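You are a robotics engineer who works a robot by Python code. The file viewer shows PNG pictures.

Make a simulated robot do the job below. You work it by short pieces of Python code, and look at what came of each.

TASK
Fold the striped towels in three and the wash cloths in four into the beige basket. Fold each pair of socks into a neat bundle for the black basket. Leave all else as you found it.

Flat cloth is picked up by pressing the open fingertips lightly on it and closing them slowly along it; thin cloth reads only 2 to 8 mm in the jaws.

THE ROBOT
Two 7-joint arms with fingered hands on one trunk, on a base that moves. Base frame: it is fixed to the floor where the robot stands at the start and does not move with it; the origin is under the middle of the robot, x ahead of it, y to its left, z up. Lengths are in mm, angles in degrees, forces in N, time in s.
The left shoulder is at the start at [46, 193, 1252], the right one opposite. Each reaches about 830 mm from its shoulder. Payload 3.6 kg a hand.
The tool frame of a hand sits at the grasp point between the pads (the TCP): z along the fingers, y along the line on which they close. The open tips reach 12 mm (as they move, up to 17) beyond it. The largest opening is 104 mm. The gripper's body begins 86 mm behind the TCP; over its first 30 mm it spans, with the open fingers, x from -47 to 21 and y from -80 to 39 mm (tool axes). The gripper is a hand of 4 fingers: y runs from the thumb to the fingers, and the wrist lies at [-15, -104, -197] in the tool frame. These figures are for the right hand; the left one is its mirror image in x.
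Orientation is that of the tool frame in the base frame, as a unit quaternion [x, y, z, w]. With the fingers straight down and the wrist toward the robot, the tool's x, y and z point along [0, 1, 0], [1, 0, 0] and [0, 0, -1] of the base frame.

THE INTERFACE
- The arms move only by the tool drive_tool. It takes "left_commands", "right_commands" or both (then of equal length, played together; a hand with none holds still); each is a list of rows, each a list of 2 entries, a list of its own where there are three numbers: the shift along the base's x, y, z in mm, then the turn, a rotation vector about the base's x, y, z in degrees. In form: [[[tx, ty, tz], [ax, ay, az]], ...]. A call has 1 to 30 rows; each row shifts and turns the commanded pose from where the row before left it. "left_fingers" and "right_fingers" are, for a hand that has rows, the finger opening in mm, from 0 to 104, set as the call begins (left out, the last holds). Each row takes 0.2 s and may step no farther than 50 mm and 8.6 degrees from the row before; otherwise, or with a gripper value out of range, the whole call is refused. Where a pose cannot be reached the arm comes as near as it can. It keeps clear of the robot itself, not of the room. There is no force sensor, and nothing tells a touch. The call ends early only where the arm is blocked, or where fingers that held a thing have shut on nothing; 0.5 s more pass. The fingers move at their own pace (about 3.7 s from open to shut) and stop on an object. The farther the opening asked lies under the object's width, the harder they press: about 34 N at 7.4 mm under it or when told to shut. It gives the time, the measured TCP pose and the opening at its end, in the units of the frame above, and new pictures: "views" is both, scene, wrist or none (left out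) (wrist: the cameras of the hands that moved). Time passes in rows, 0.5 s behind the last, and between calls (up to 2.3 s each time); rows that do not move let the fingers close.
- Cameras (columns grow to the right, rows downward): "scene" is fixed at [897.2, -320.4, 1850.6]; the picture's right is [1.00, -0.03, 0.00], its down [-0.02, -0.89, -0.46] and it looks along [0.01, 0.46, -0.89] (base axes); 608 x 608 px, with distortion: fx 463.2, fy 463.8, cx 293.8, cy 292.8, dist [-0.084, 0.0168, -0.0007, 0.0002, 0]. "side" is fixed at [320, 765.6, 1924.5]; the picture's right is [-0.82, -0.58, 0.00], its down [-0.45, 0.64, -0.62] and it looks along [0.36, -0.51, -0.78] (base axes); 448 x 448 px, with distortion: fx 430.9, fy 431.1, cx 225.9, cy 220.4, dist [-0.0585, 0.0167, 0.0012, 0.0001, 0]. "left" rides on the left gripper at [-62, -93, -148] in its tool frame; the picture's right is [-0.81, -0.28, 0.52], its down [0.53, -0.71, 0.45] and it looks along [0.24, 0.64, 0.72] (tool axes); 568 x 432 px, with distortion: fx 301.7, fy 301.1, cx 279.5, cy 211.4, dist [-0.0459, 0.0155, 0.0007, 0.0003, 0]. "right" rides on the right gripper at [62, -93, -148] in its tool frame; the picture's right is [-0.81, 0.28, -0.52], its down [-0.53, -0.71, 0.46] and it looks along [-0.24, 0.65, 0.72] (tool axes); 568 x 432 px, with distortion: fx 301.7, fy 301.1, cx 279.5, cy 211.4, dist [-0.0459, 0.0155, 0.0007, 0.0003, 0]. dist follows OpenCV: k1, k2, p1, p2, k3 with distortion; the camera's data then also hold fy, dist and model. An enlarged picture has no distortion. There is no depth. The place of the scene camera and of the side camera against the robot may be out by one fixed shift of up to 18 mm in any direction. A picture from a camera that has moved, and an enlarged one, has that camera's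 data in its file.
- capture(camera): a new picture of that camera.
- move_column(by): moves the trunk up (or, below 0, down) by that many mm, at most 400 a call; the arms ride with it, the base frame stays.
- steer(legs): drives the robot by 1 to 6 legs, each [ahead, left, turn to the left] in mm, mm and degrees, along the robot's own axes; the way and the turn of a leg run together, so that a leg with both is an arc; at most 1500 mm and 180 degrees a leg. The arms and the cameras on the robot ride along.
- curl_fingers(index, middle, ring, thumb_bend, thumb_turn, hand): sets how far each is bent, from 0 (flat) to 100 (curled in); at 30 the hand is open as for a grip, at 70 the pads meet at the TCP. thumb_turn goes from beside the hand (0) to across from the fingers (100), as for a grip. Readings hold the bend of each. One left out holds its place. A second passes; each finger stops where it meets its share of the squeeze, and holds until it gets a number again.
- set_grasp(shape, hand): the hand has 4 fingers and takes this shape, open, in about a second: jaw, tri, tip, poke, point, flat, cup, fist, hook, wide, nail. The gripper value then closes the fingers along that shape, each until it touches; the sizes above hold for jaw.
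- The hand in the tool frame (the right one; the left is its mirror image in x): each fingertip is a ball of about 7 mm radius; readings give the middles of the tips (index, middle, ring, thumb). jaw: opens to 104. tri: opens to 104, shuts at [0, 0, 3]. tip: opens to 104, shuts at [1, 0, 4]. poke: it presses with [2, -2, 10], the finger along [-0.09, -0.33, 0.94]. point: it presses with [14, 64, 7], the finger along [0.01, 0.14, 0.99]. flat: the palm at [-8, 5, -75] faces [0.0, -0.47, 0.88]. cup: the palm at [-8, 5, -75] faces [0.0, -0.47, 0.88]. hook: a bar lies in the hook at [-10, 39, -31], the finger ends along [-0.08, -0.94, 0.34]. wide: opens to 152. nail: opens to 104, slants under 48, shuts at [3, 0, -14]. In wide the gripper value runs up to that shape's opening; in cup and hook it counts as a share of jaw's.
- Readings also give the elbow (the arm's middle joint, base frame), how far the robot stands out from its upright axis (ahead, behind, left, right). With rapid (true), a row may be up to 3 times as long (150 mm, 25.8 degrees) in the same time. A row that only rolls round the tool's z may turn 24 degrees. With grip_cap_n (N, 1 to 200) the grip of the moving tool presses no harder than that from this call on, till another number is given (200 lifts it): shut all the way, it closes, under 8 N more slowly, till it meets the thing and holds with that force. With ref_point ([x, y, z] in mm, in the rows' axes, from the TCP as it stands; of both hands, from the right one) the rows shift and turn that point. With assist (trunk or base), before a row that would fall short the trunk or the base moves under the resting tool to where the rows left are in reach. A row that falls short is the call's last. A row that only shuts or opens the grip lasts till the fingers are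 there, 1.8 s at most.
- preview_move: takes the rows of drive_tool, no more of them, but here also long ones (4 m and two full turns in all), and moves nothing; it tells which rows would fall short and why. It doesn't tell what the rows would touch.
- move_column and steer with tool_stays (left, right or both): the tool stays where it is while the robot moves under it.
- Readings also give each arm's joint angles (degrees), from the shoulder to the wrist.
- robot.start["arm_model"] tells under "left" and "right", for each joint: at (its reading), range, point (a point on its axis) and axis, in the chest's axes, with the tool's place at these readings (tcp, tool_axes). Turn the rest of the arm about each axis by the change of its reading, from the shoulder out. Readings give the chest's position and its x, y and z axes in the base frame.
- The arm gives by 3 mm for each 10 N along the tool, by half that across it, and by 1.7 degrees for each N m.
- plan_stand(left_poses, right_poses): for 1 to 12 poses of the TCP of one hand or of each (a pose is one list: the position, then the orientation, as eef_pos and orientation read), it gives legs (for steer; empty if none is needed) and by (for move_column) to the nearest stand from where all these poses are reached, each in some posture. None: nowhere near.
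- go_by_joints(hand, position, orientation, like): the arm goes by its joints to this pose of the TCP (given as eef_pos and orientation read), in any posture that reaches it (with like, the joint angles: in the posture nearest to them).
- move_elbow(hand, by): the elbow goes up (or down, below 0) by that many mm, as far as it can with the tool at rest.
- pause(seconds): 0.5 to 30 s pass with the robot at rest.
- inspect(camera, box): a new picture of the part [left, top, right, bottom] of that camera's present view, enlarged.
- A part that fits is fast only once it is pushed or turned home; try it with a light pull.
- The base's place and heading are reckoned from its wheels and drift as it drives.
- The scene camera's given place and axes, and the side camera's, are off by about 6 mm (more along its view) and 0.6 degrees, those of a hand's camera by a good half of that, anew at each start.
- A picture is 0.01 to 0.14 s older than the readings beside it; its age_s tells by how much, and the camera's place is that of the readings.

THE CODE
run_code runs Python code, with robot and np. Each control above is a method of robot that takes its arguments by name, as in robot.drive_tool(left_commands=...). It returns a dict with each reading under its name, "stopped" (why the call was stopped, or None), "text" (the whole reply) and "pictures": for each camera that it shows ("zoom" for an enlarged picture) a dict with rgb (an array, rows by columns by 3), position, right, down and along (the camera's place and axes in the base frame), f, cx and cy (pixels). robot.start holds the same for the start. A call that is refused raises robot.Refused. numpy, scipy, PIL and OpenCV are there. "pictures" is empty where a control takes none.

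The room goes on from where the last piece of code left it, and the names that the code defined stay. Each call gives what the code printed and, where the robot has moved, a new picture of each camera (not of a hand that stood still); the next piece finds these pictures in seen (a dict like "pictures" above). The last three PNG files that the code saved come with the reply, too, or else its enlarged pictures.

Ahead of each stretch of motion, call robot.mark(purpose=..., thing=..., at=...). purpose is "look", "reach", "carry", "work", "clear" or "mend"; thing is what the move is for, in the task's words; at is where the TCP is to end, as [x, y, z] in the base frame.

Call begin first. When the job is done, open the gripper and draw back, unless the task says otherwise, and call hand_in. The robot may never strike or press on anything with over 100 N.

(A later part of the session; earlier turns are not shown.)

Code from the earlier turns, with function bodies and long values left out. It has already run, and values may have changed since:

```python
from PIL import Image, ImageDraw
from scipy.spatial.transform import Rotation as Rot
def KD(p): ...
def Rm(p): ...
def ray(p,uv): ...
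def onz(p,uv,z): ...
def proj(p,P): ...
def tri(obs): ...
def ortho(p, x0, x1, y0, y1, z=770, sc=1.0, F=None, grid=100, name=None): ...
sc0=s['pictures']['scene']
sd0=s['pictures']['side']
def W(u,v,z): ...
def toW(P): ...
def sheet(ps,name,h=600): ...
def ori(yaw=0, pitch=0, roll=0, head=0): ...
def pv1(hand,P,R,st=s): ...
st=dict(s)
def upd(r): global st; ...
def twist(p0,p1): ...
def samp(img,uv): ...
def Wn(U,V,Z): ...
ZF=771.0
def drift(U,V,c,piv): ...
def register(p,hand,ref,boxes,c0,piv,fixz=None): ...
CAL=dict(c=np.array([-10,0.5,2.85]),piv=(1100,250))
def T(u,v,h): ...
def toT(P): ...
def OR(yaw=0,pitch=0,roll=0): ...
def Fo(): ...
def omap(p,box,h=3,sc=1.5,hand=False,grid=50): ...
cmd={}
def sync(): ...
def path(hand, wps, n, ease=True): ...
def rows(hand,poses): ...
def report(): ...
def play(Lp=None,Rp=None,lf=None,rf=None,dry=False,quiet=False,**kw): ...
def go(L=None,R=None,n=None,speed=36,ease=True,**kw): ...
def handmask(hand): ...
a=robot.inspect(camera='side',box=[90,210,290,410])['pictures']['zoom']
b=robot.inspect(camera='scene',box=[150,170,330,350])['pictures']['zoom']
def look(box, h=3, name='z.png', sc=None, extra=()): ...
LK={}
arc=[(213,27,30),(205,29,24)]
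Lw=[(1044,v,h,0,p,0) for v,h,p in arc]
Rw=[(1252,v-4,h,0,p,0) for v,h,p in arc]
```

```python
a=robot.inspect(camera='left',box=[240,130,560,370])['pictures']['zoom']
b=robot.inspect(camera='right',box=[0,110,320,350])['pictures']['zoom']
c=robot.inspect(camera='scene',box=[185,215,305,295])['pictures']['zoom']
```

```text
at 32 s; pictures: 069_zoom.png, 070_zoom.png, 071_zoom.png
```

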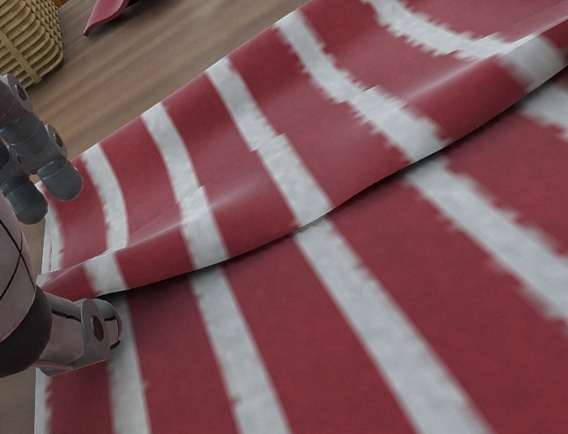

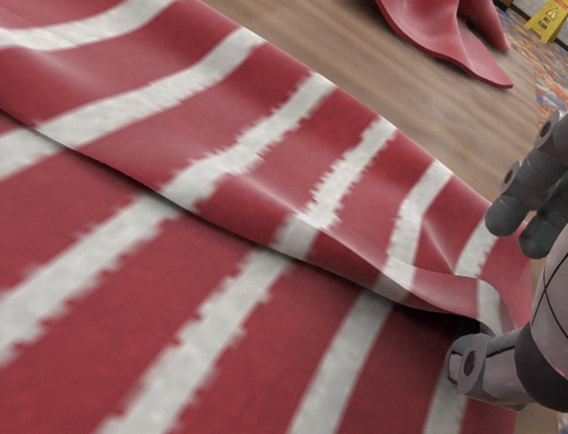

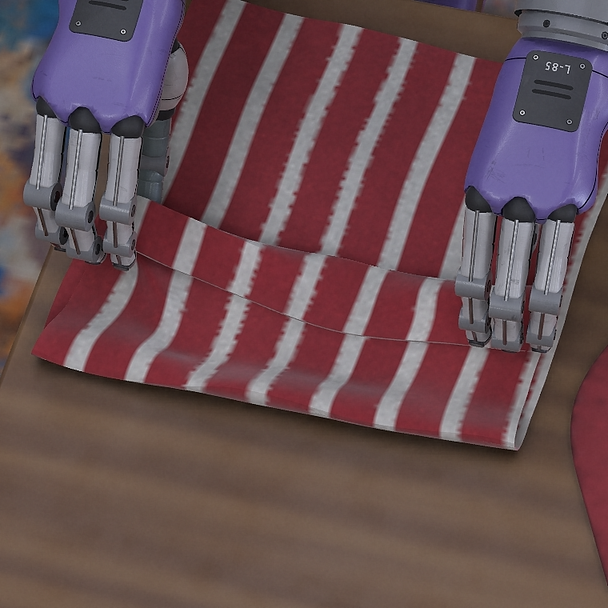

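```python
def fx(p):
    # fixed camera expressed in the robot's present (odometry) frame
    q=dict(p);w=toW(p['position']);q['position']=T(w[0],w[1],w[2]-(ZF-2))
    Rz=Rot.from_euler('z',CAL['c'][2],degrees=True)
    for k in ('right','down','along'):q[k]=Rz.apply(p[k])
    return q
ZT=781.0;CAL['c']=np.array([-10,1.5,2.9]);
for n,o in [('s3 edge',[(a,(192,192)),(fx(c),(412,340))]),('s4 edge',[(a,(269,141)),(fx(c),(353,333))]),('s5 edge',[(a,(360,93)),(fx(c),(296,316))]),
            ('s6 edge',[(b,(318,220)),(fx(c),(236,294))]),('s7 edge',[(b,(402,262)),(fx(c),(180,271))]),('s2 edge',[(a,(100,256)),(fx(c),(468,345))]),
            ('s4 crease top',[(a,(216,62)),(fx(c),(323,403))]),('s4 hemfold',[(a,(308,213)),(fx(c),(376,267))])]:
    X,e=tri(o);print(n,toT(X),e)
```

```text
s3 edge [1087.97  225.77    3.74] [0.1, 0.1]
s4 edge [1121.14  228.29    3.79] [1.1, 1.1]
s5 edge [1154.57  224.37    4.15] [1.8, 1.8]
s6 edge [1189.6   215.43   -0.74] [0.2, 0.2]
s7 edge [1222.69  211.05    5.08] [0.6, 0.6]
s2 edge [1051.3   220.68    4.92] [6.6, 6.6]
s4 crease top [1123.27  281.14   17.98] [2.0, 2.0]
s4 hemfold [1117.64  185.31    4.63] [0.5, 0.5]
at 32 s; pictures: none, as the robot has not moved
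```

```python
robot.mark(purpose='mend',thing='red striped towel, turned-back hem',at=T(1232,180,13).tolist())
r=go([(1050,215,42,-3,12,0),(1062,228,32,-6,0,0),(1062,228,13.5,-6,0,0)],[(1245,206,42,3,12,0),(1232,215,32,6,0,0),(1232,215,13.5,6,0,0)],n=10,lf=13,rf=13)
print(st['left_fingertips'],st['right_fingertips'])
```

```text
left T [1062.3  228.1   13.4] err [ 0.3  0.1 -0.1] rot [-0.2  0.   0.1] w 7.5 tips h [3.9, 2.9, 5.8, 4.2]
right T [1232.8  214.7   12.9] err [ 0.8 -0.3 -0.6] rot [ 0.2  0.2 -0.1] w 12.5 tips h [2.4, 2.1, 6.0, 3.9]
[[-6.3, 8.7, 2.5], [11.1, 9.0, 3.5], [27.2, 3.9, 0.6], [0.0, -8.0, 2.2]] [[6.6, 13.9, 3.4], [-10.8, 14.5, 3.8], [-26.9, 14.2, 0.0], [0.2, -15.1, 2.1]]
at 34 s; pictures: scene, right, left, side
```

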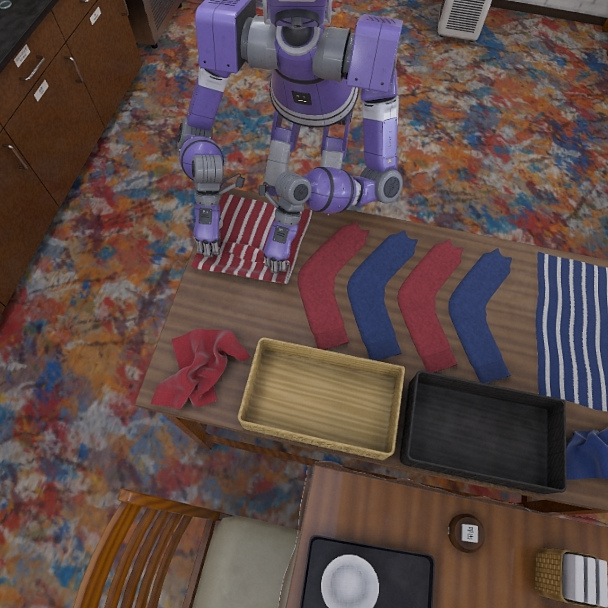

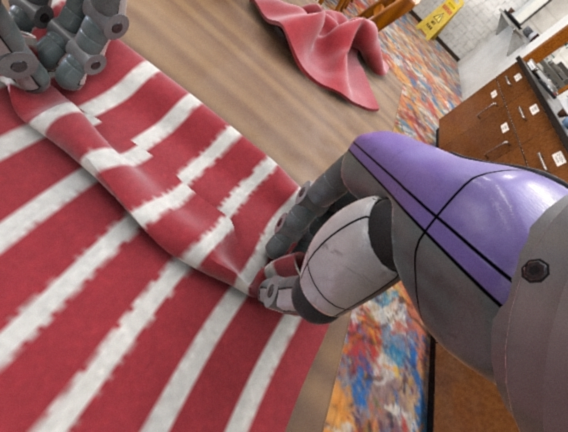

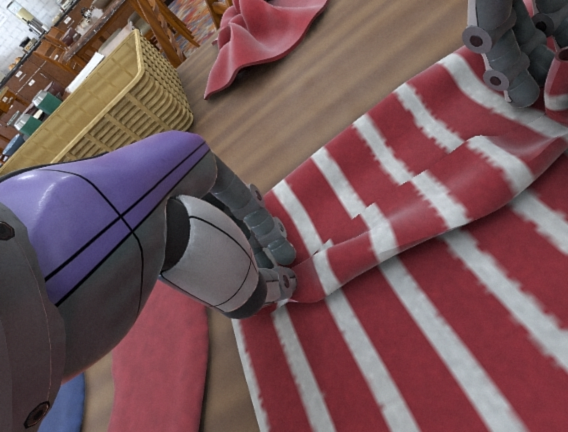

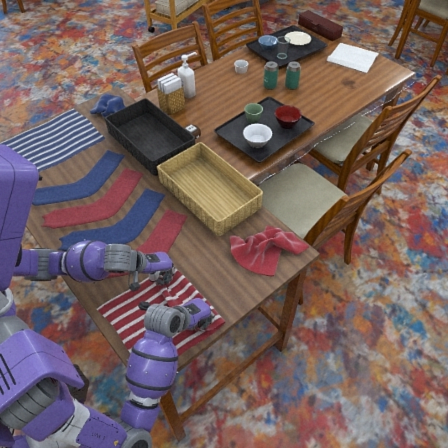

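```python
print(st['text'])
a=robot.inspect(camera='left',box=[200,190,400,350])['pictures']['zoom']
b=robot.inspect(camera='right',box=[180,190,380,350])['pictures']['zoom']
a2=robot.inspect(camera='left',box=[440,20,568,180])['pictures']['zoom']
b2=robot.inspect(camera='right',box=[0,20,150,160])['pictures']['zoom']
sheet([a,b],'z1.png',h=500);sheet([b2,a2],'z2.png',h=500)
look((960,1340,100,340))
```

```text
t: 34.5
left_eef_pos: [873.1, 322.4, 794.4]
left_orientation: [0.989, -0.148, 0.0, 0.002]
left_grip_width: 7.5
left_shape: jaw
left_bend: [70.0, 69.0, 71.0, 67.0, 100.0]
left_fingertips: [[-6.3, 8.7, 2.5], [11.1, 9.0, 3.5], [27.2, 3.9, 0.6], [0.0, -8.0, 2.2]]
left_joint angles: [54.3, 17.7, -43.2, 115.6, 5.6, -92.2, 42.7]
left_elbow: [1157.0, 535.0, 876.0]
right_eef_pos: [708.4, 368.4, 793.9]
right_orientation: [0.999, -0.045, -0.002, -0.002]
right_grip_width: 12.5
right_shape: jaw
right_bend: [65.0, 65.0, 65.0, 65.0, 100.0]
right_fingertips: [[6.6, 13.9, 3.4], [-10.8, 14.5, 3.8], [-26.9, 14.2, 0.0], [0.2, -15.1, 2.1]]
right_joint angles: [41.5, 22.0, -22.1, 122.4, 12.6, -88.5, 23.7]
right_elbow: [615.0, 716.0, 861.0]
left joints allow a turn about the tool's z of: [220.0, -60.0]
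right joints allow a turn about the tool's z of: [60.0, -220.0]
trunk travel left (down, up): [-377.0, 159.0]
robot x, y, heading: [939.9, 805.6, -102.6]
stands out: [540.0, 270.0, 340.0, 370.0]
chest position: [930.1, 751.4, 1153.4]
chest axes: [[-0.1881, -0.8459, -0.499], [0.9762, -0.2171, 0.0001], [-0.1084, -0.4871, 0.8666]]
at 34 s; pictures: z1.png, z2.png, z.png
```

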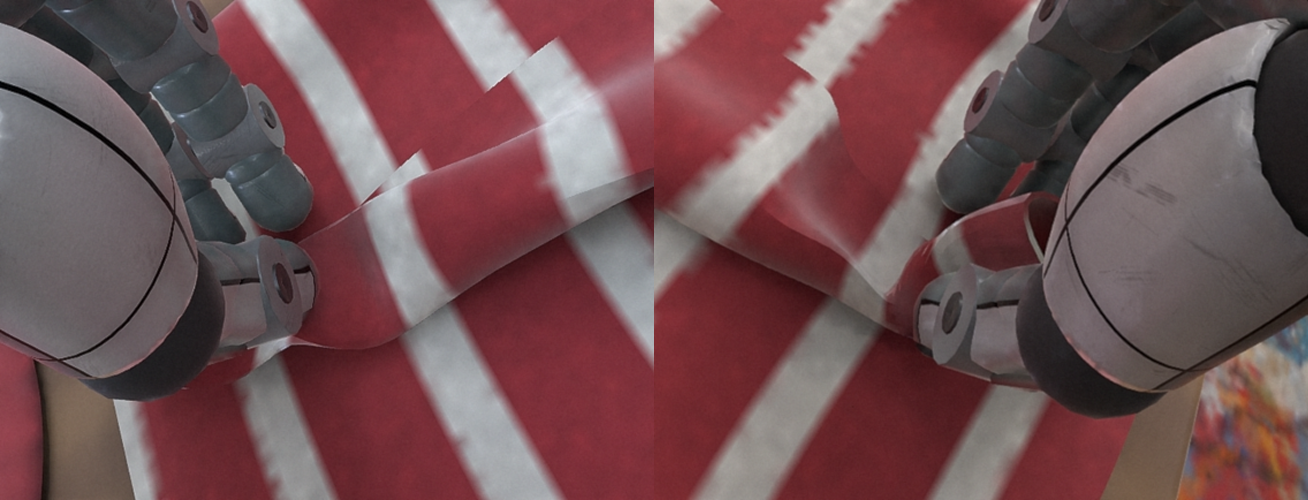

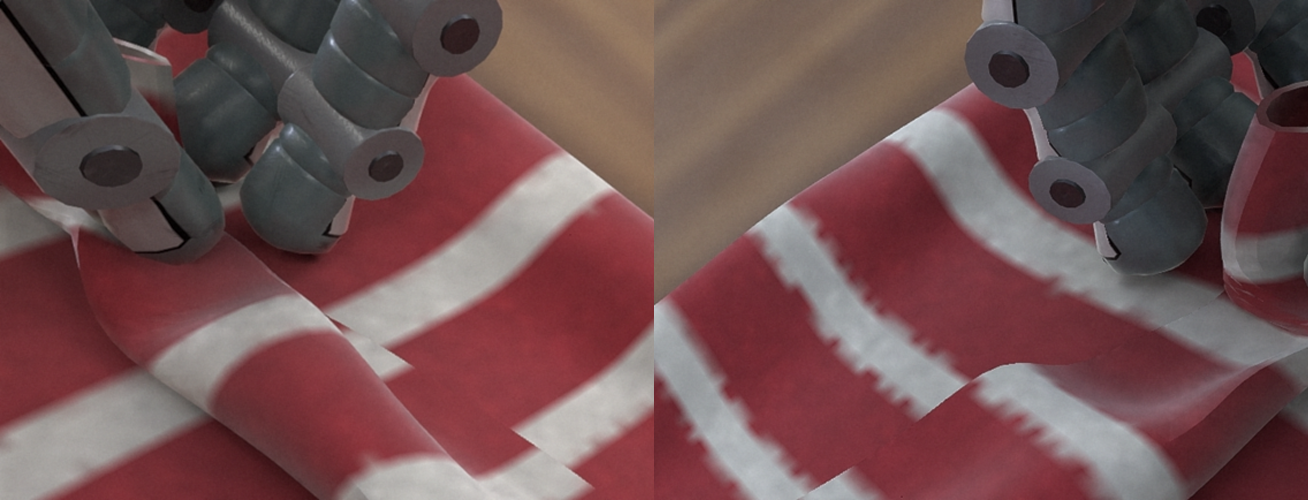

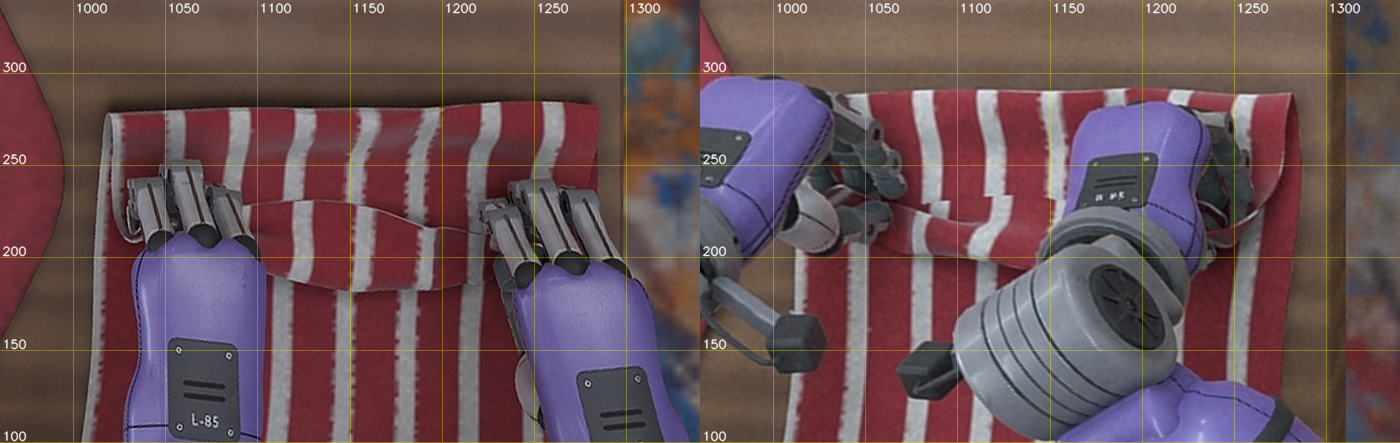

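```python
Lp=path('left',[(1062,226,12.3,-6,0,0)],1)+[(T(1062,226-34*k/12,12.3),OR(-6)) for k in range(1,13)]
Rp=path('right',[(1232,214,12.3,6,0,0)],1)+[(T(1232,214-33*k/12,12.3),OR(6)) for k in range(1,13)]
r=play(Lp,Rp,lf=82,rf=82)
look((960,1340,60,340))
```

```text
left T [1063.2  192.4   12.3] err [1.2 0.4 0. ] rot [-0.1  0.4  0.1] w 41.8 tips h [1.5, 1.8, 4.8, 2.0]
right T [1233.   181.3   11.9] err [ 1.   0.3 -0.4] rot [ 0.   0.2 -0.1] w 33.9 tips h [1.1, 2.9, 4.6, 1.9]
at 38 s; pictures: scene, right, left, side, z.png
```

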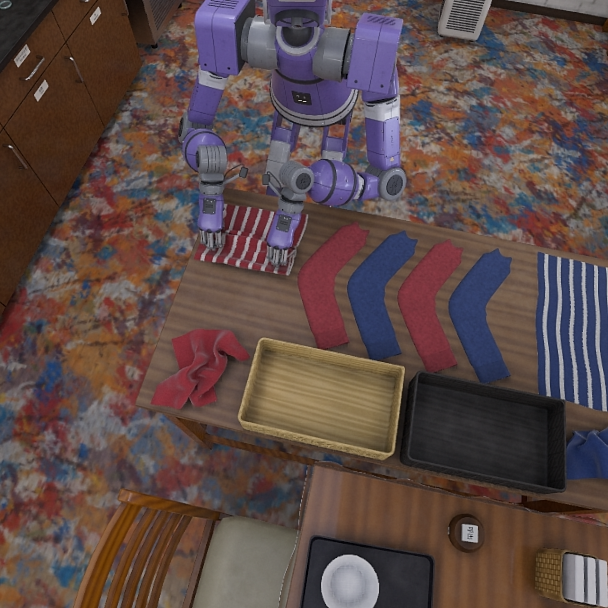

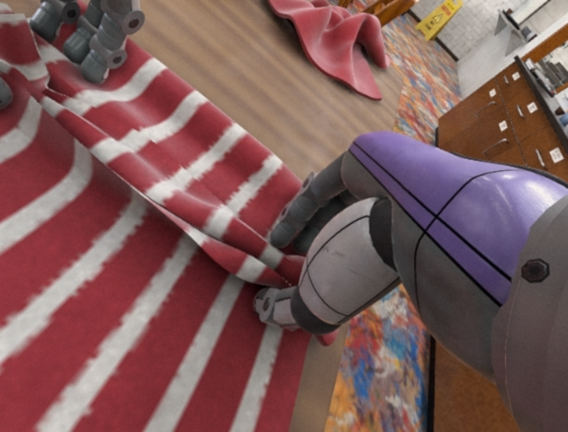

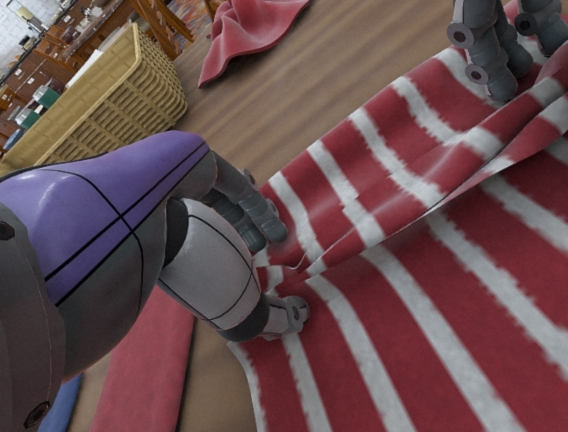

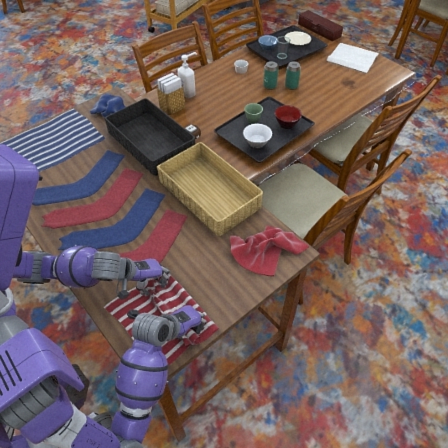

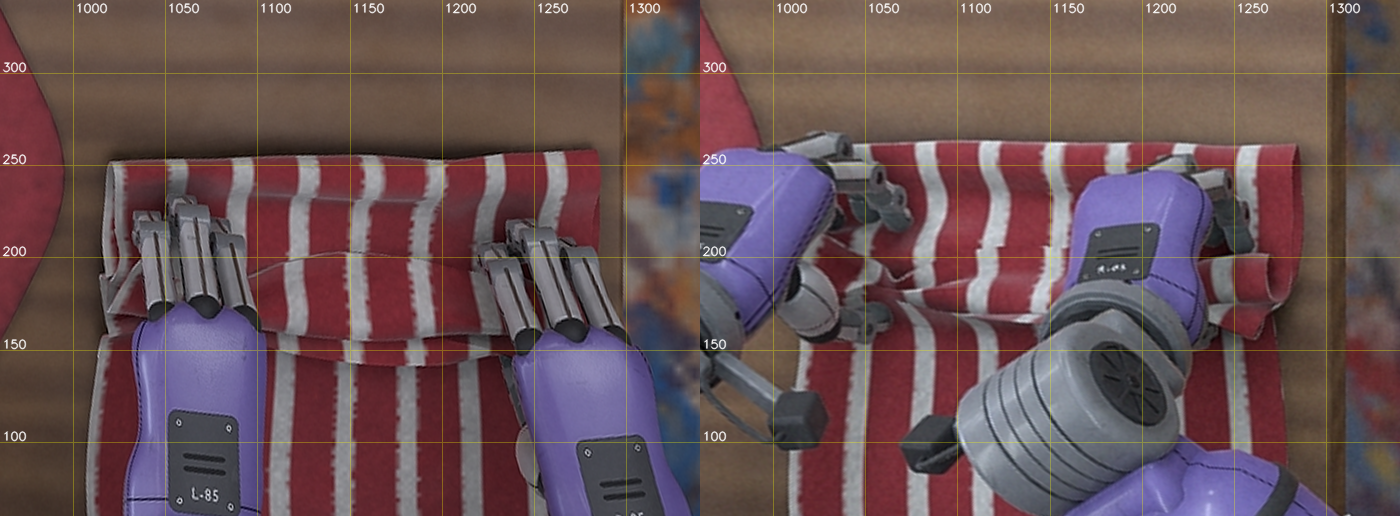

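```python
print(st['text'])
look((960,1340,-20,340))
a=robot.inspect(camera='left',box=[200,150,480,380])['pictures']['zoom']
b=robot.inspect(camera='right',box=[80,150,360,380])['pictures']['zoom']
sheet([a,b],'z1.png',h=550)
```

```text
t: 37.6
left_eef_pos: [879.1, 357.6, 793.3]
left_orientation: [0.989, -0.148, -0.003, 0.001]
left_grip_width: 41.8
left_shape: jaw
left_bend: [55.0, 53.0, 58.0, 54.0, 100.0]
left_fingertips: [[-5.8, 27.6, 3.9], [11.2, 30.3, 3.5], [28.4, 23.1, 0.4], [-0.4, -27.2, 3.2]]
left_joint angles: [50.7, 19.4, -45.4, 122.3, 3.4, -95.0, 45.5]
left_elbow: [1169.0, 551.0, 869.0]
right_eef_pos: [714.6, 401.2, 792.9]
right_orientation: [0.999, -0.045, -0.002, 0.0]
right_grip_width: 33.9
right_shape: jaw
right_bend: [58.0, 54.0, 60.0, 59.0, 100.0]
right_fingertips: [[5.8, 22.5, 3.8], [-11.6, 28.4, 2.1], [-27.1, 20.5, 0.4], [0.6, -22.3, 3.0]]
right_joint angles: [35.9, 23.7, -21.8, 129.1, 11.2, -89.4, 25.2]
right_elbow: [613.0, 745.0, 858.0]
left joints allow a turn about the tool's z of: [240.0, -60.0]
right joints allow a turn about the tool's z of: [60.0, -230.0]
trunk travel left (down, up): [-377.0, 159.0]
robot x, y, heading: [939.9, 805.6, -102.6]
stands out: [520.0, 270.0, 350.0, 380.0]
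chest position: [930.1, 751.1, 1153.4]
chest axes: [[-0.1881, -0.8458, -0.4993], [0.9762, -0.217, 0.0], [-0.1083, -0.4874, 0.8664]]
at 38 s; pictures: z.png, z1.png
```

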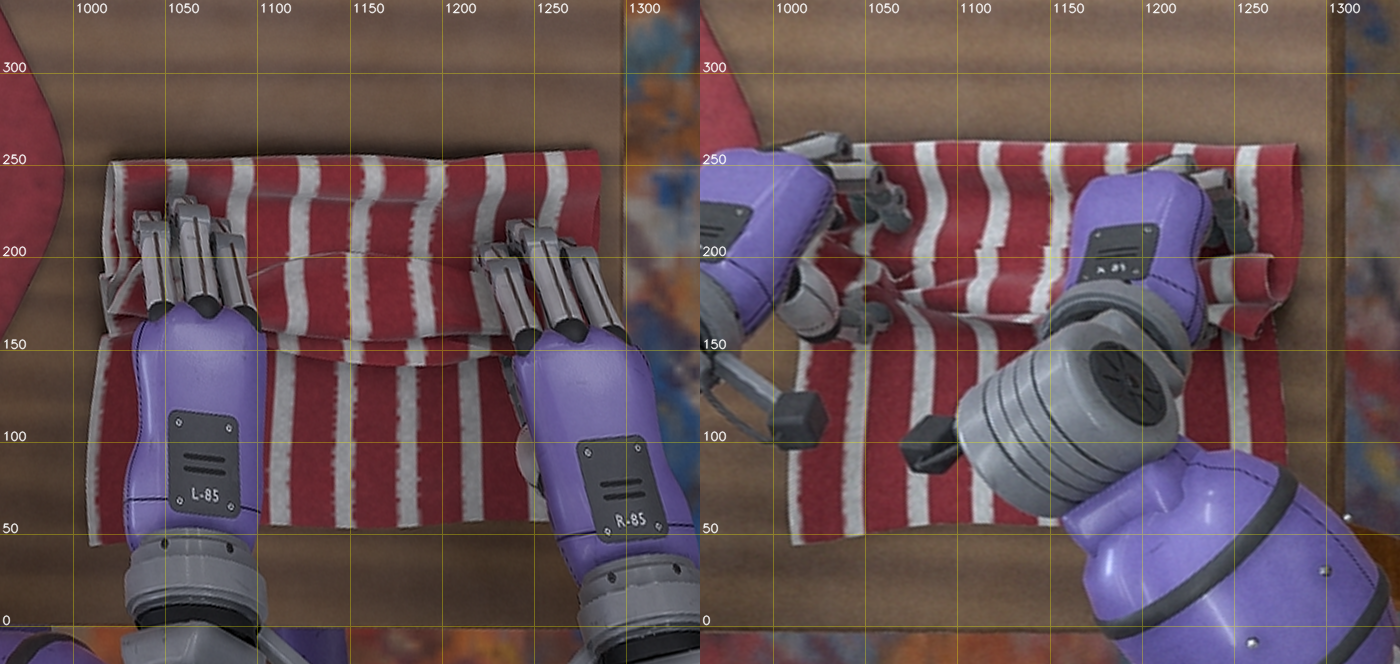

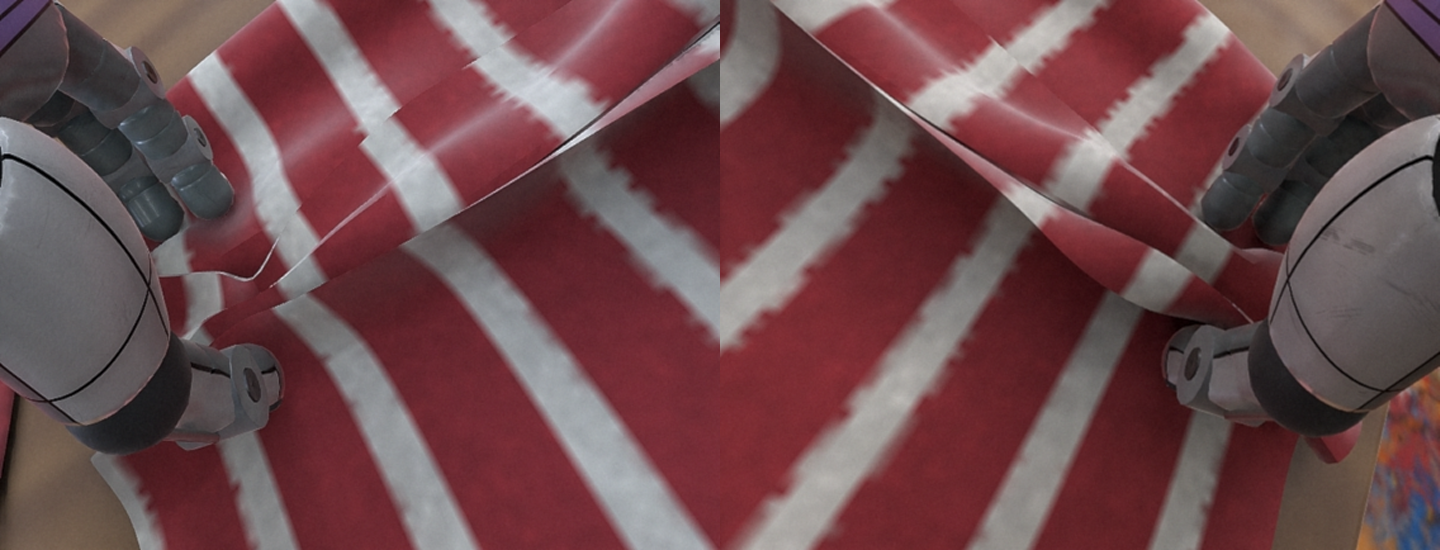

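```python
robot.mark(purpose='mend',thing='red striped towel, near corners',at=T(1248,73,12).tolist())
Lw=[(1062,192,45,-5,0,0),(1052,140,62,-2,0,0)];Rw=[(1232,181,45,5,0,0),(1240,135,62,2,0,0)]
r=go(Lw,Rw,n=5,lf=56,rf=56)
look((960,1340,-20,340))
```

```text
left T [1052.8  139.1   59.9] err [ 0.8 -0.9 -2.1] rot [-0.1  0.  -0.2] w 54.8 tips h [49.5, 49.5, 53.2, 49.3]
right T [1241.1  135.1   60.7] err [ 1.1  0.1 -1.3] rot [-0.1  0.2  0.2] w 55.1 tips h [50.2, 50.6, 54.2, 49.6]
at 39 s; pictures: scene, right, left, side, z.png
```

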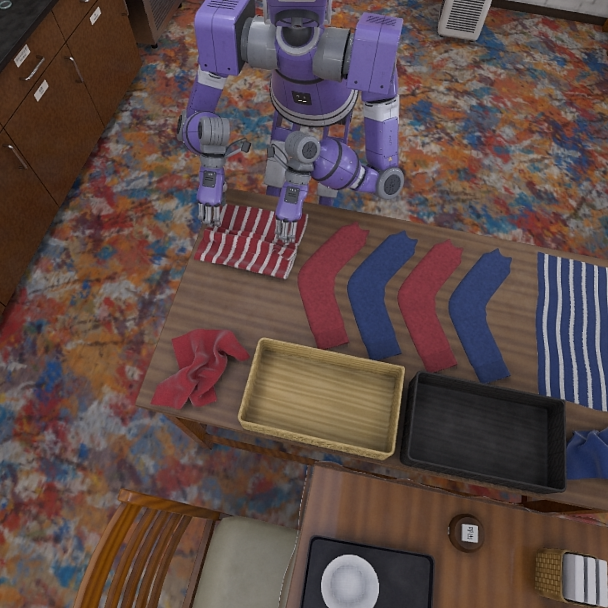

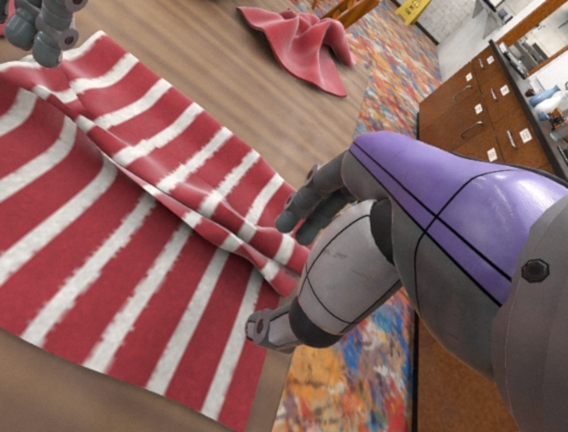

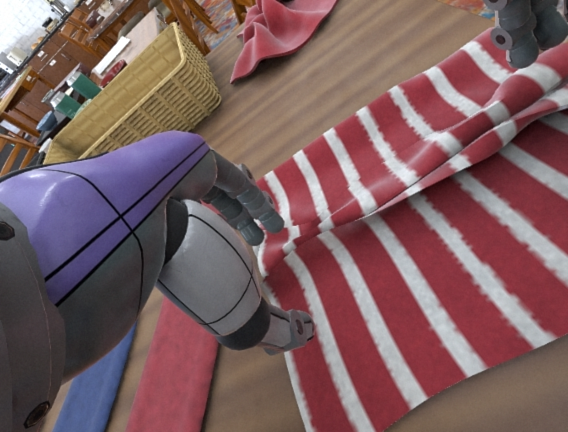

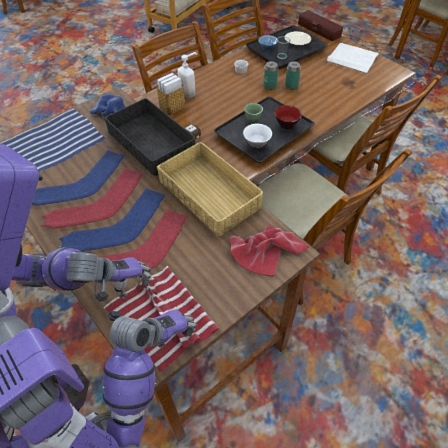

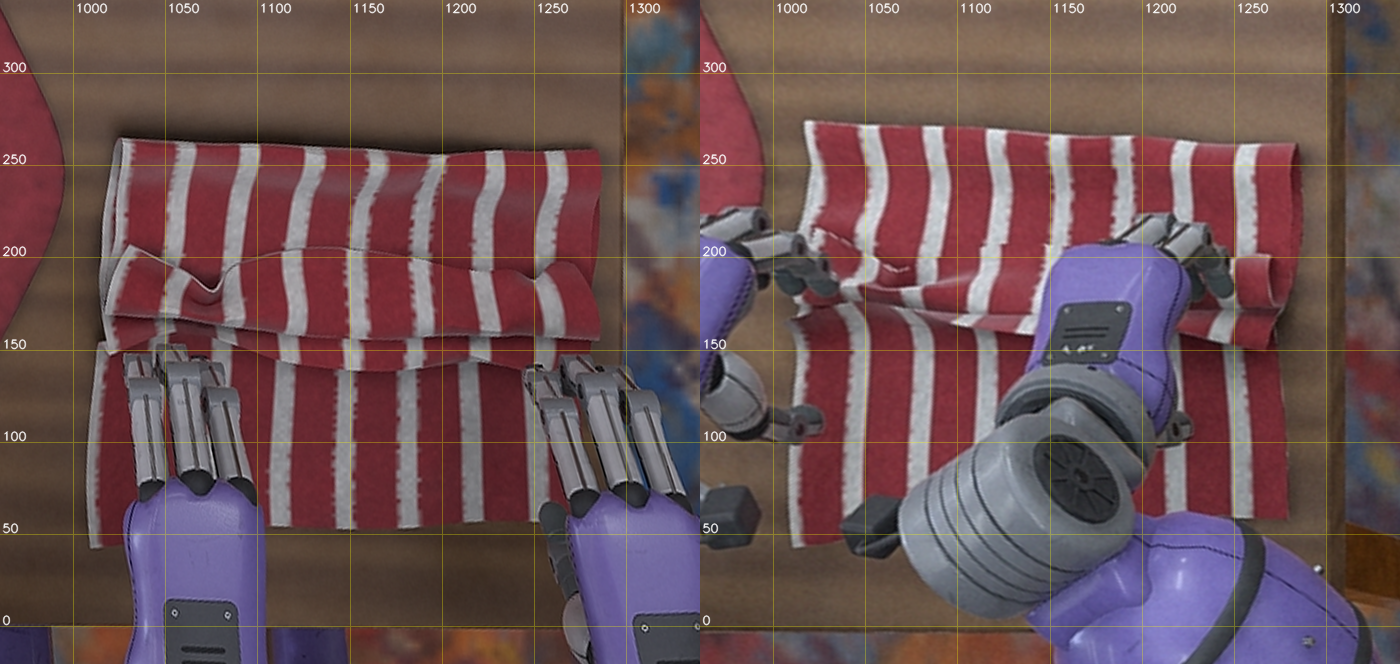

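```python
for v,h,p in ((70,11,0),(40,60,0),(200,300,20),(300,400,30),(420,400,30),(420,410,20)):
    print(v,h,p,end=' ');go([(1036,v,h,0,p,0)],[(1250,v+10,h,0,p,0)],n=1,dry=True)
r=go([(1036,72,45,0,0,0),(1036,68,30,0,0,0),(1036,68,22,0,0,0)],[(1250,83,45,0,0,0),(1250,79,30,0,0,0),(1250,79,22,0,0,0)],n=6,lf=25,rf=25)
r=go([(1036,68,11,0,0,0)],[(1250,79,11,0,0,0)],n=2)
a=robot.inspect(camera='left',box=[200,190,400,350])['pictures']['zoom']
b=robot.inspect(camera='right',box=[160,190,360,350])['pictures']['zoom']
sheet([a,b],'z1.png',h=500)
```

```text
70 11 0 right hand would fall short: row 1 (row 1: joint 4 at its end (1 is at the shoulder); short by 57.0 mm and 2.0 degrees; the last pose is in reach with the trunk moved by 50.0 mm; with assist the robot looks for a place from which the rows are in reach)
40 60 0 left hand would fall short: row 1 (row 1: joint 4, 6 at its end (1 is at the shoulder); short by 57.0 mm and 1.0 degrees; the last pose is in reach with the trunk moved by 100.0 mm; with assist the robot looks for a place from which the rows are in reach) | right hand would fall short: row 1 (row 1: joint 4 at its end (1 is at the shoulder); short by 80.0 mm and 2.0 degrees; the last pose is in reach with the trunk moved by 100.0 mm; with assist the robot looks for a place from which the rows are in reach)
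200 300 20 right hand would fall short: row 1 (row 1: joint 4 at its end (1 is at the shoulder); short by 231.0 mm and 19.0 degrees; another posture of the arm reaches the last pose; with assist the robot looks for a place from which the rows are in reach)
300 400 30 every row is in reach
420 400 30 every row is in reach
420 410 20 every row is in reach
left T [1048.6  123.9   59.7] err [12.6 55.9 37.7] rot [ 0.   0.  -1.6] w 34.2 tips h [48.7, 48.6, 52.7, 49.6]
right T [1242.   129.9   59.5] err [-8.  50.9 37.5] rot [0.  0.2 2.2] w 36.2 tips h [49.4, 49.8, 52.5, 50.1]
left T [1048.9  124.3   49. ] err [12.9 56.3 38. ] rot [ 0.   0.  -1.6] w 23.8 tips h [38.2, 37.9, 41.4, 38.5]
right T [1242.   130.    48.3] err [-8.  51.  37.3] rot [0.  0.2 2.2] w 24.1 tips h [36.7, 37.0, 41.2, 38.6]
at 41 s; pictures: scene, right, left, side, z1.png
```

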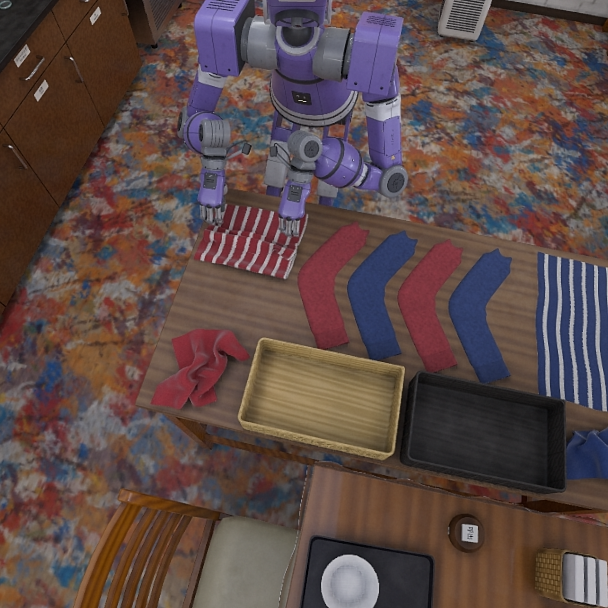

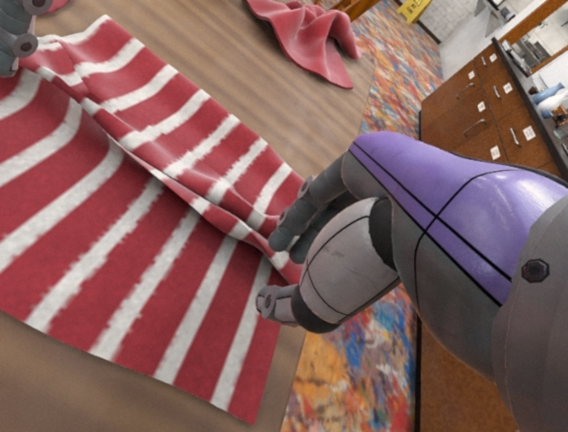

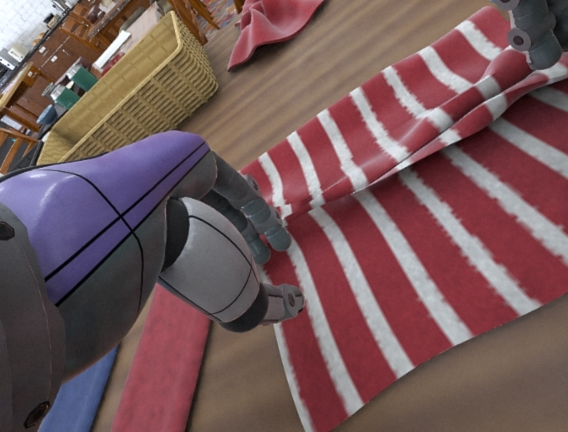

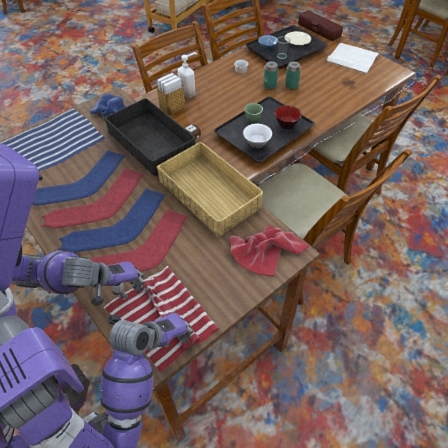

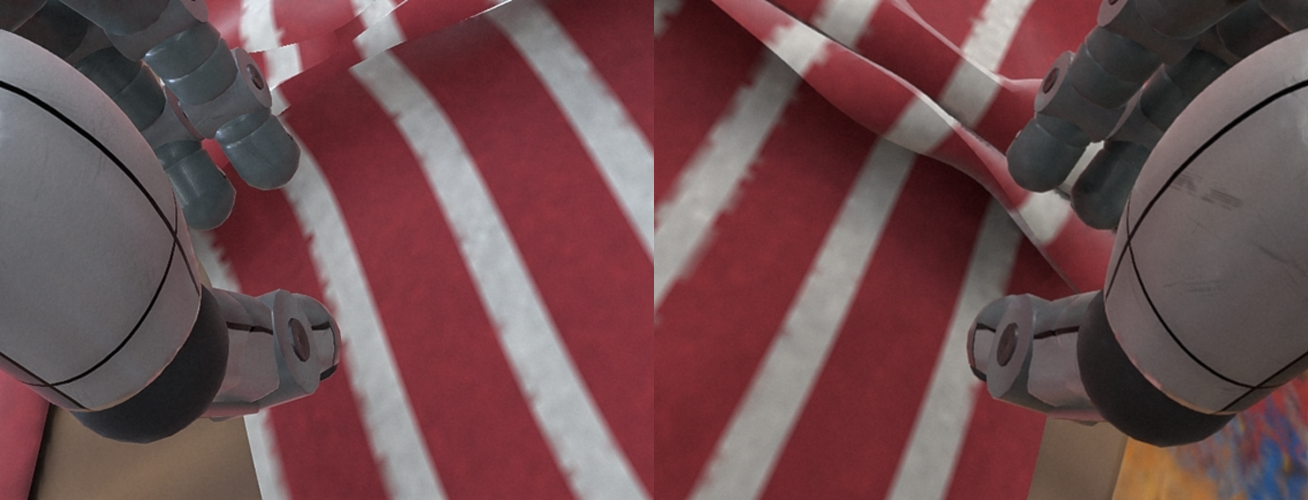

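```python
_play=play
def play(Lp=None,Rp=None,dry=False,force=False,**kw):
    if dry: return _play(Lp,Rp,dry=True)
    if not force:
        a={}
        if Lp is not None:a['left_commands']=rows('left',Lp)
        if Rp is not None:a['right_commands']=rows('right',Rp)
        t=robot.preview_move(**a)['text']
        if 'every row' not in t: raise RuntimeError('not in reach: '+' | '.join(l for l in t.split('\n') if 'fingertips' not in l))
    r=_play(Lp,Rp,**kw)
    e=max(np.linalg.norm(np.array(st[h+'_eef_pos'])-cmd[h][0]) for h in ('left','right'))
    if e>9 or r.get('stopped'):
        print(r['text']);sync();raise RuntimeError('fell short / stopped %.1f'%e)
    return r
def col(by,**kw):
    r=upd(robot.move_column(by=by,**kw));sync();report();print('trunk',st['trunk travel left (down, up)'],'chest',toT(st['chest position']),'pitch',np.degrees(np.arcsin(-st['chest axes'][0][2])).round(1));return r
col(100,tool_stays='both')
r=go([(1036,70,32,0,0,0),(1036,68,11,0,0,0)],[(1250,81,32,0,0,0),(1250,79,11,0,0,0)],n=7)
def pinchview(box=(190,350)):
    a=robot.inspect(camera='left',box=[200,box[0],400,box[1]])['pictures']['zoom']
    b=robot.inspect(camera='right',box=[160,box[0],360,box[1]])['pictures']['zoom']
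    sheet([a,b],'z1.png',h=500)
pinchview()
```

```text
left T [1048.8  123.7   47.5] err [0. 0. 0.] rot [0. 0. 0.] w 24.4 tips h [36.4, 36.4, 39.9, 37.0]
right T [1241.9  129.2   47.5] err [0. 0. 0.] rot [0. 0. 0.] w 24.1 tips h [35.7, 36.0, 40.2, 38.0]
trunk [-477.0, 59.0] chest [1088.19 -234.06  477.  ] pitch 19.4
left T [1035.8   68.1   12.3] err [-0.2  0.1  1.3] rot [ 0.   0.2 -0.2] w 24.4 tips h [1.2, 1.2, 4.6, 1.8]
right T [1250.2   79.5   12.1] err [0.2 0.5 1.1] rot [-0.2  0.   0.2] w 24.1 tips h [0.6, 0.8, 5.0, 2.3]
at 45 s; pictures: scene, right, left, side, z1.png
```

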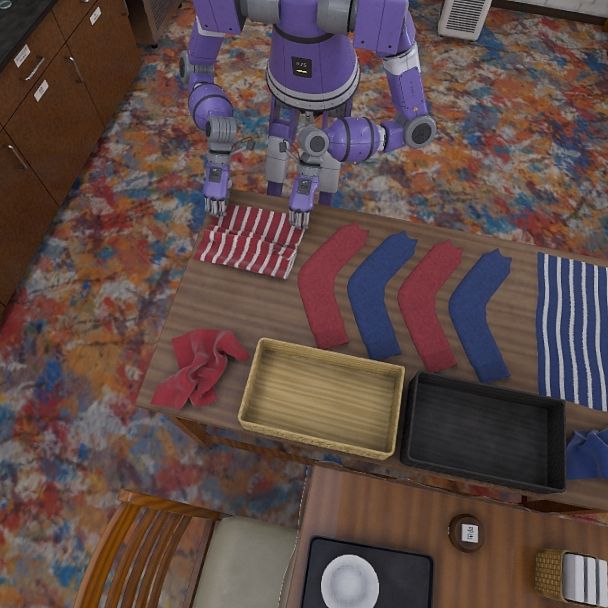

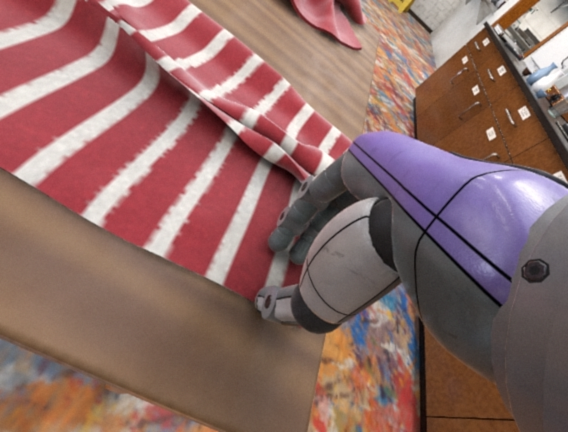

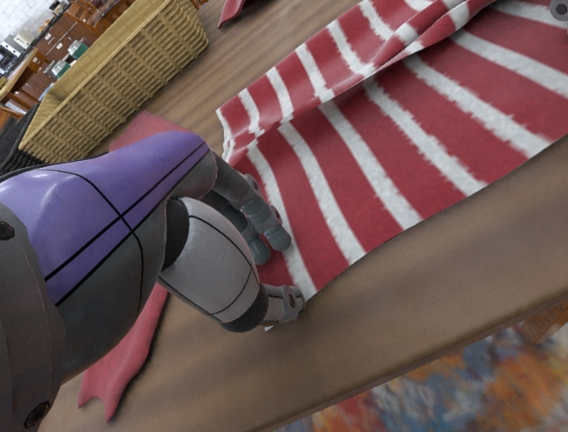

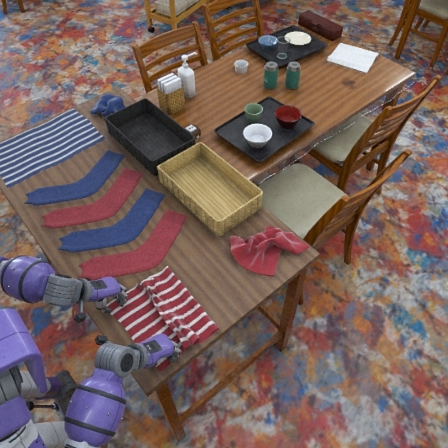

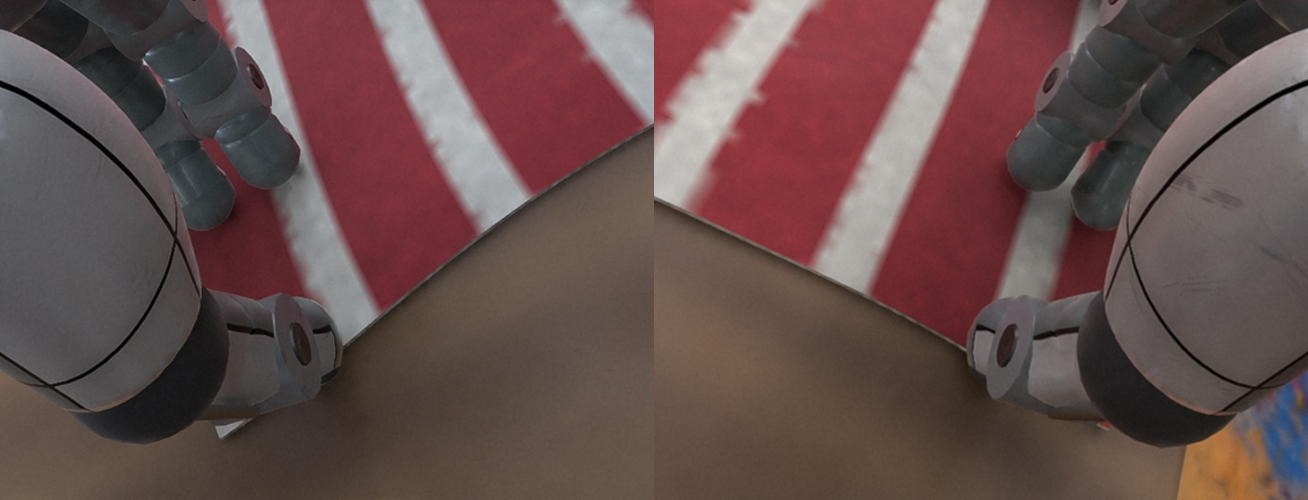

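```python
r=go([(1036,76,10,0,1.5,0)],[(1250,87,10,0,1.5,0)],n=5,ease=False,lf=0,rf=0)
pinchview()
r=go([(1037,82,35,0,2,0),(1039,105,70,0,4,0)],[(1251,90,35,0,2,0),(1253,108,70,0,4,0)],n=5)
a=robot.inspect(camera='left',box=[200,190,400,350])['pictures']['zoom']
b=robot.inspect(camera='right',box=[160,190,360,350])['pictures']['zoom']
sheet([a,b],'z2.png',h=500)
```

```text
left T [1036.2   76.7   13.6] err [0.2 0.7 3.6] rot [ 0.1  0.1 -0. ] w 0.0 tips h [2.7, 0.8, 6.6, 1.8]
right T [1249.8   87.2   13.1] err [-0.2  0.2  3.1] rot [ 0.  -0.   0.2] w 0.0 tips h [2.2, 1.7, 6.7, 0.6]
left T [1039.3  105.3   71.2] err [0.3 0.3 1.2] rot [ 0.3  0.  -0. ] w 0.0 tips h [60.2, 61.2, 63.8, 65.5]
right T [1253.3  108.7   71.2] err [0.3 0.7 1.2] rot [-0.1  0.1 -0. ] w 0.0 tips h [60.3, 60.4, 64.5, 62.8]
at 48 s; pictures: scene, right, left, side, z1.png, z2.png
```

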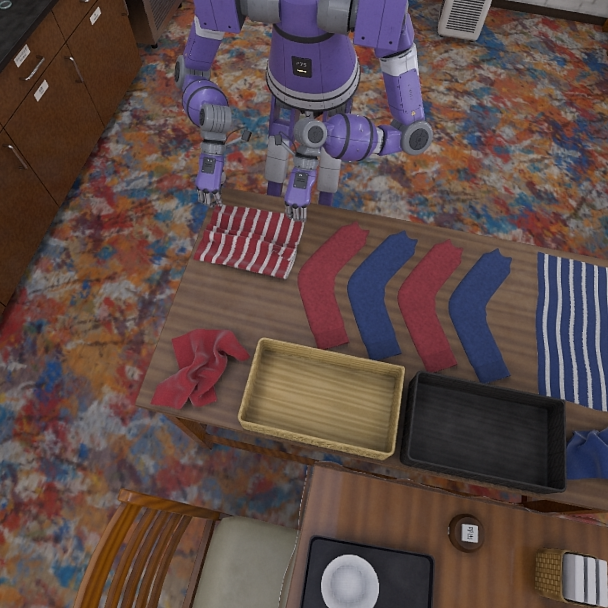

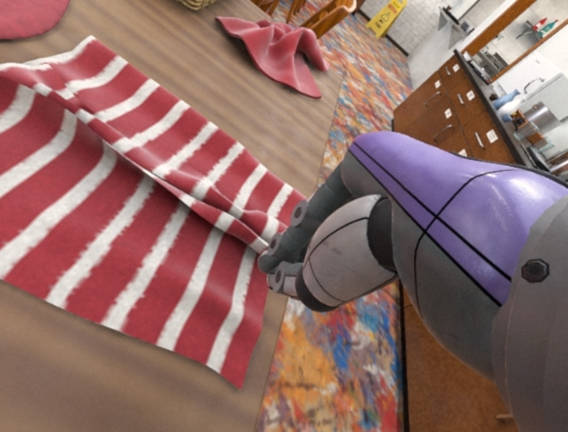

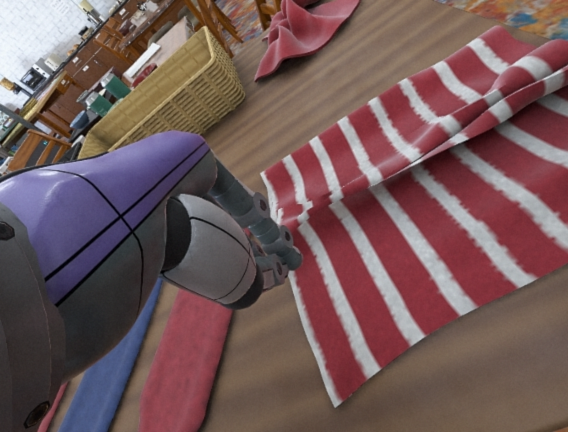

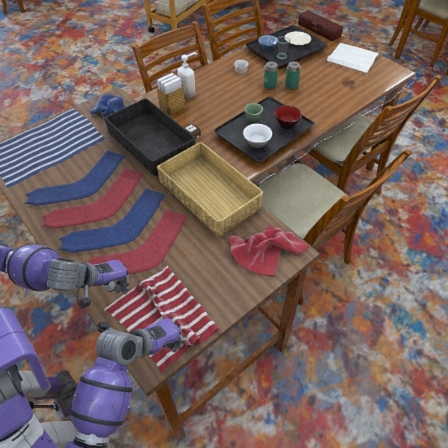

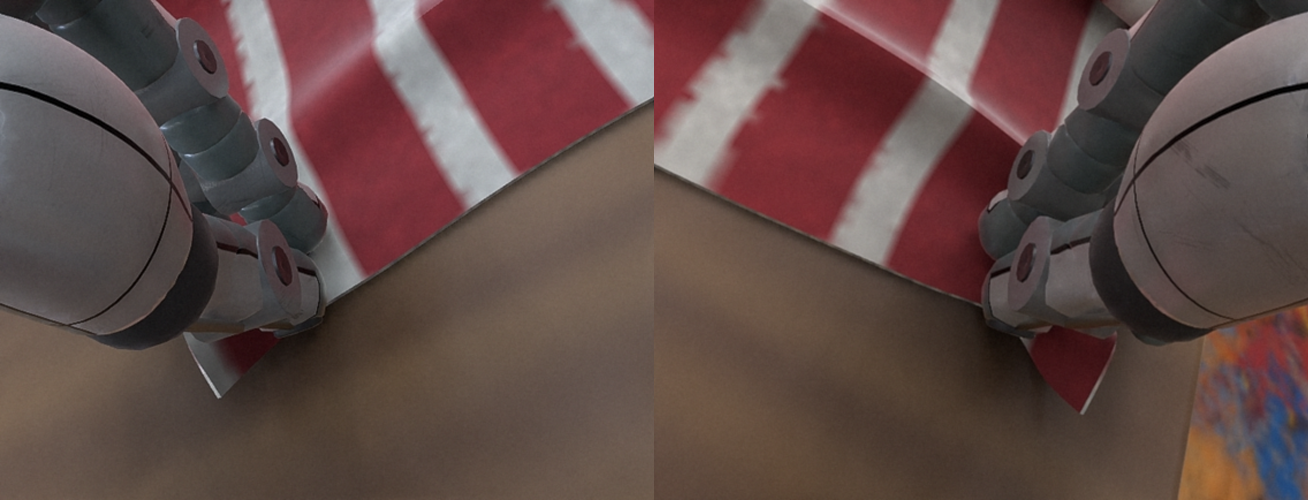

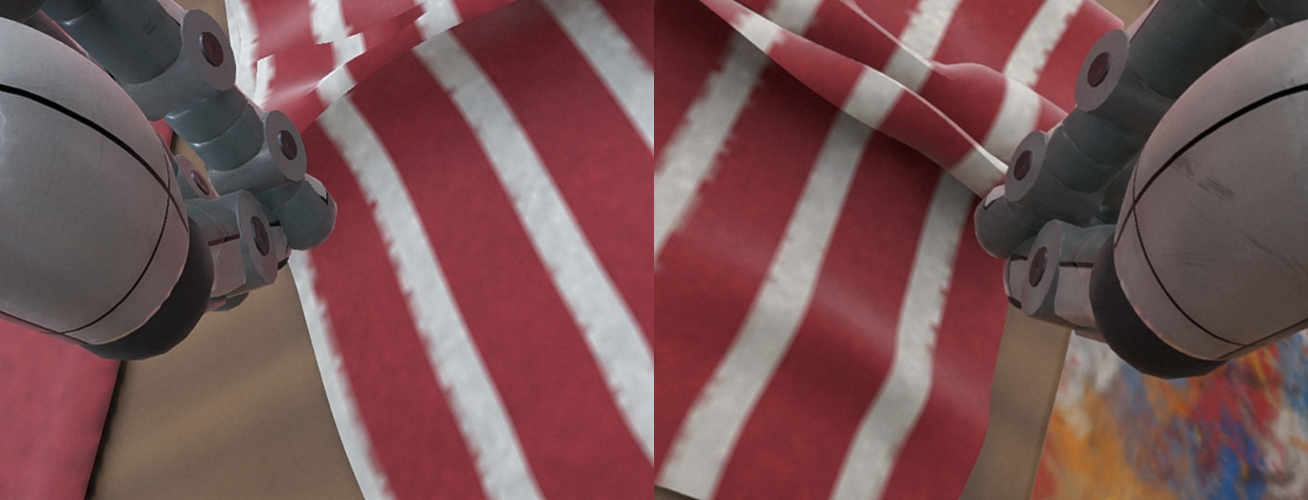

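```python
look((960,1340,-20,300),extra=('left','right'),sc=1.2)
```

```text
at 49 s; pictures: z.png
```

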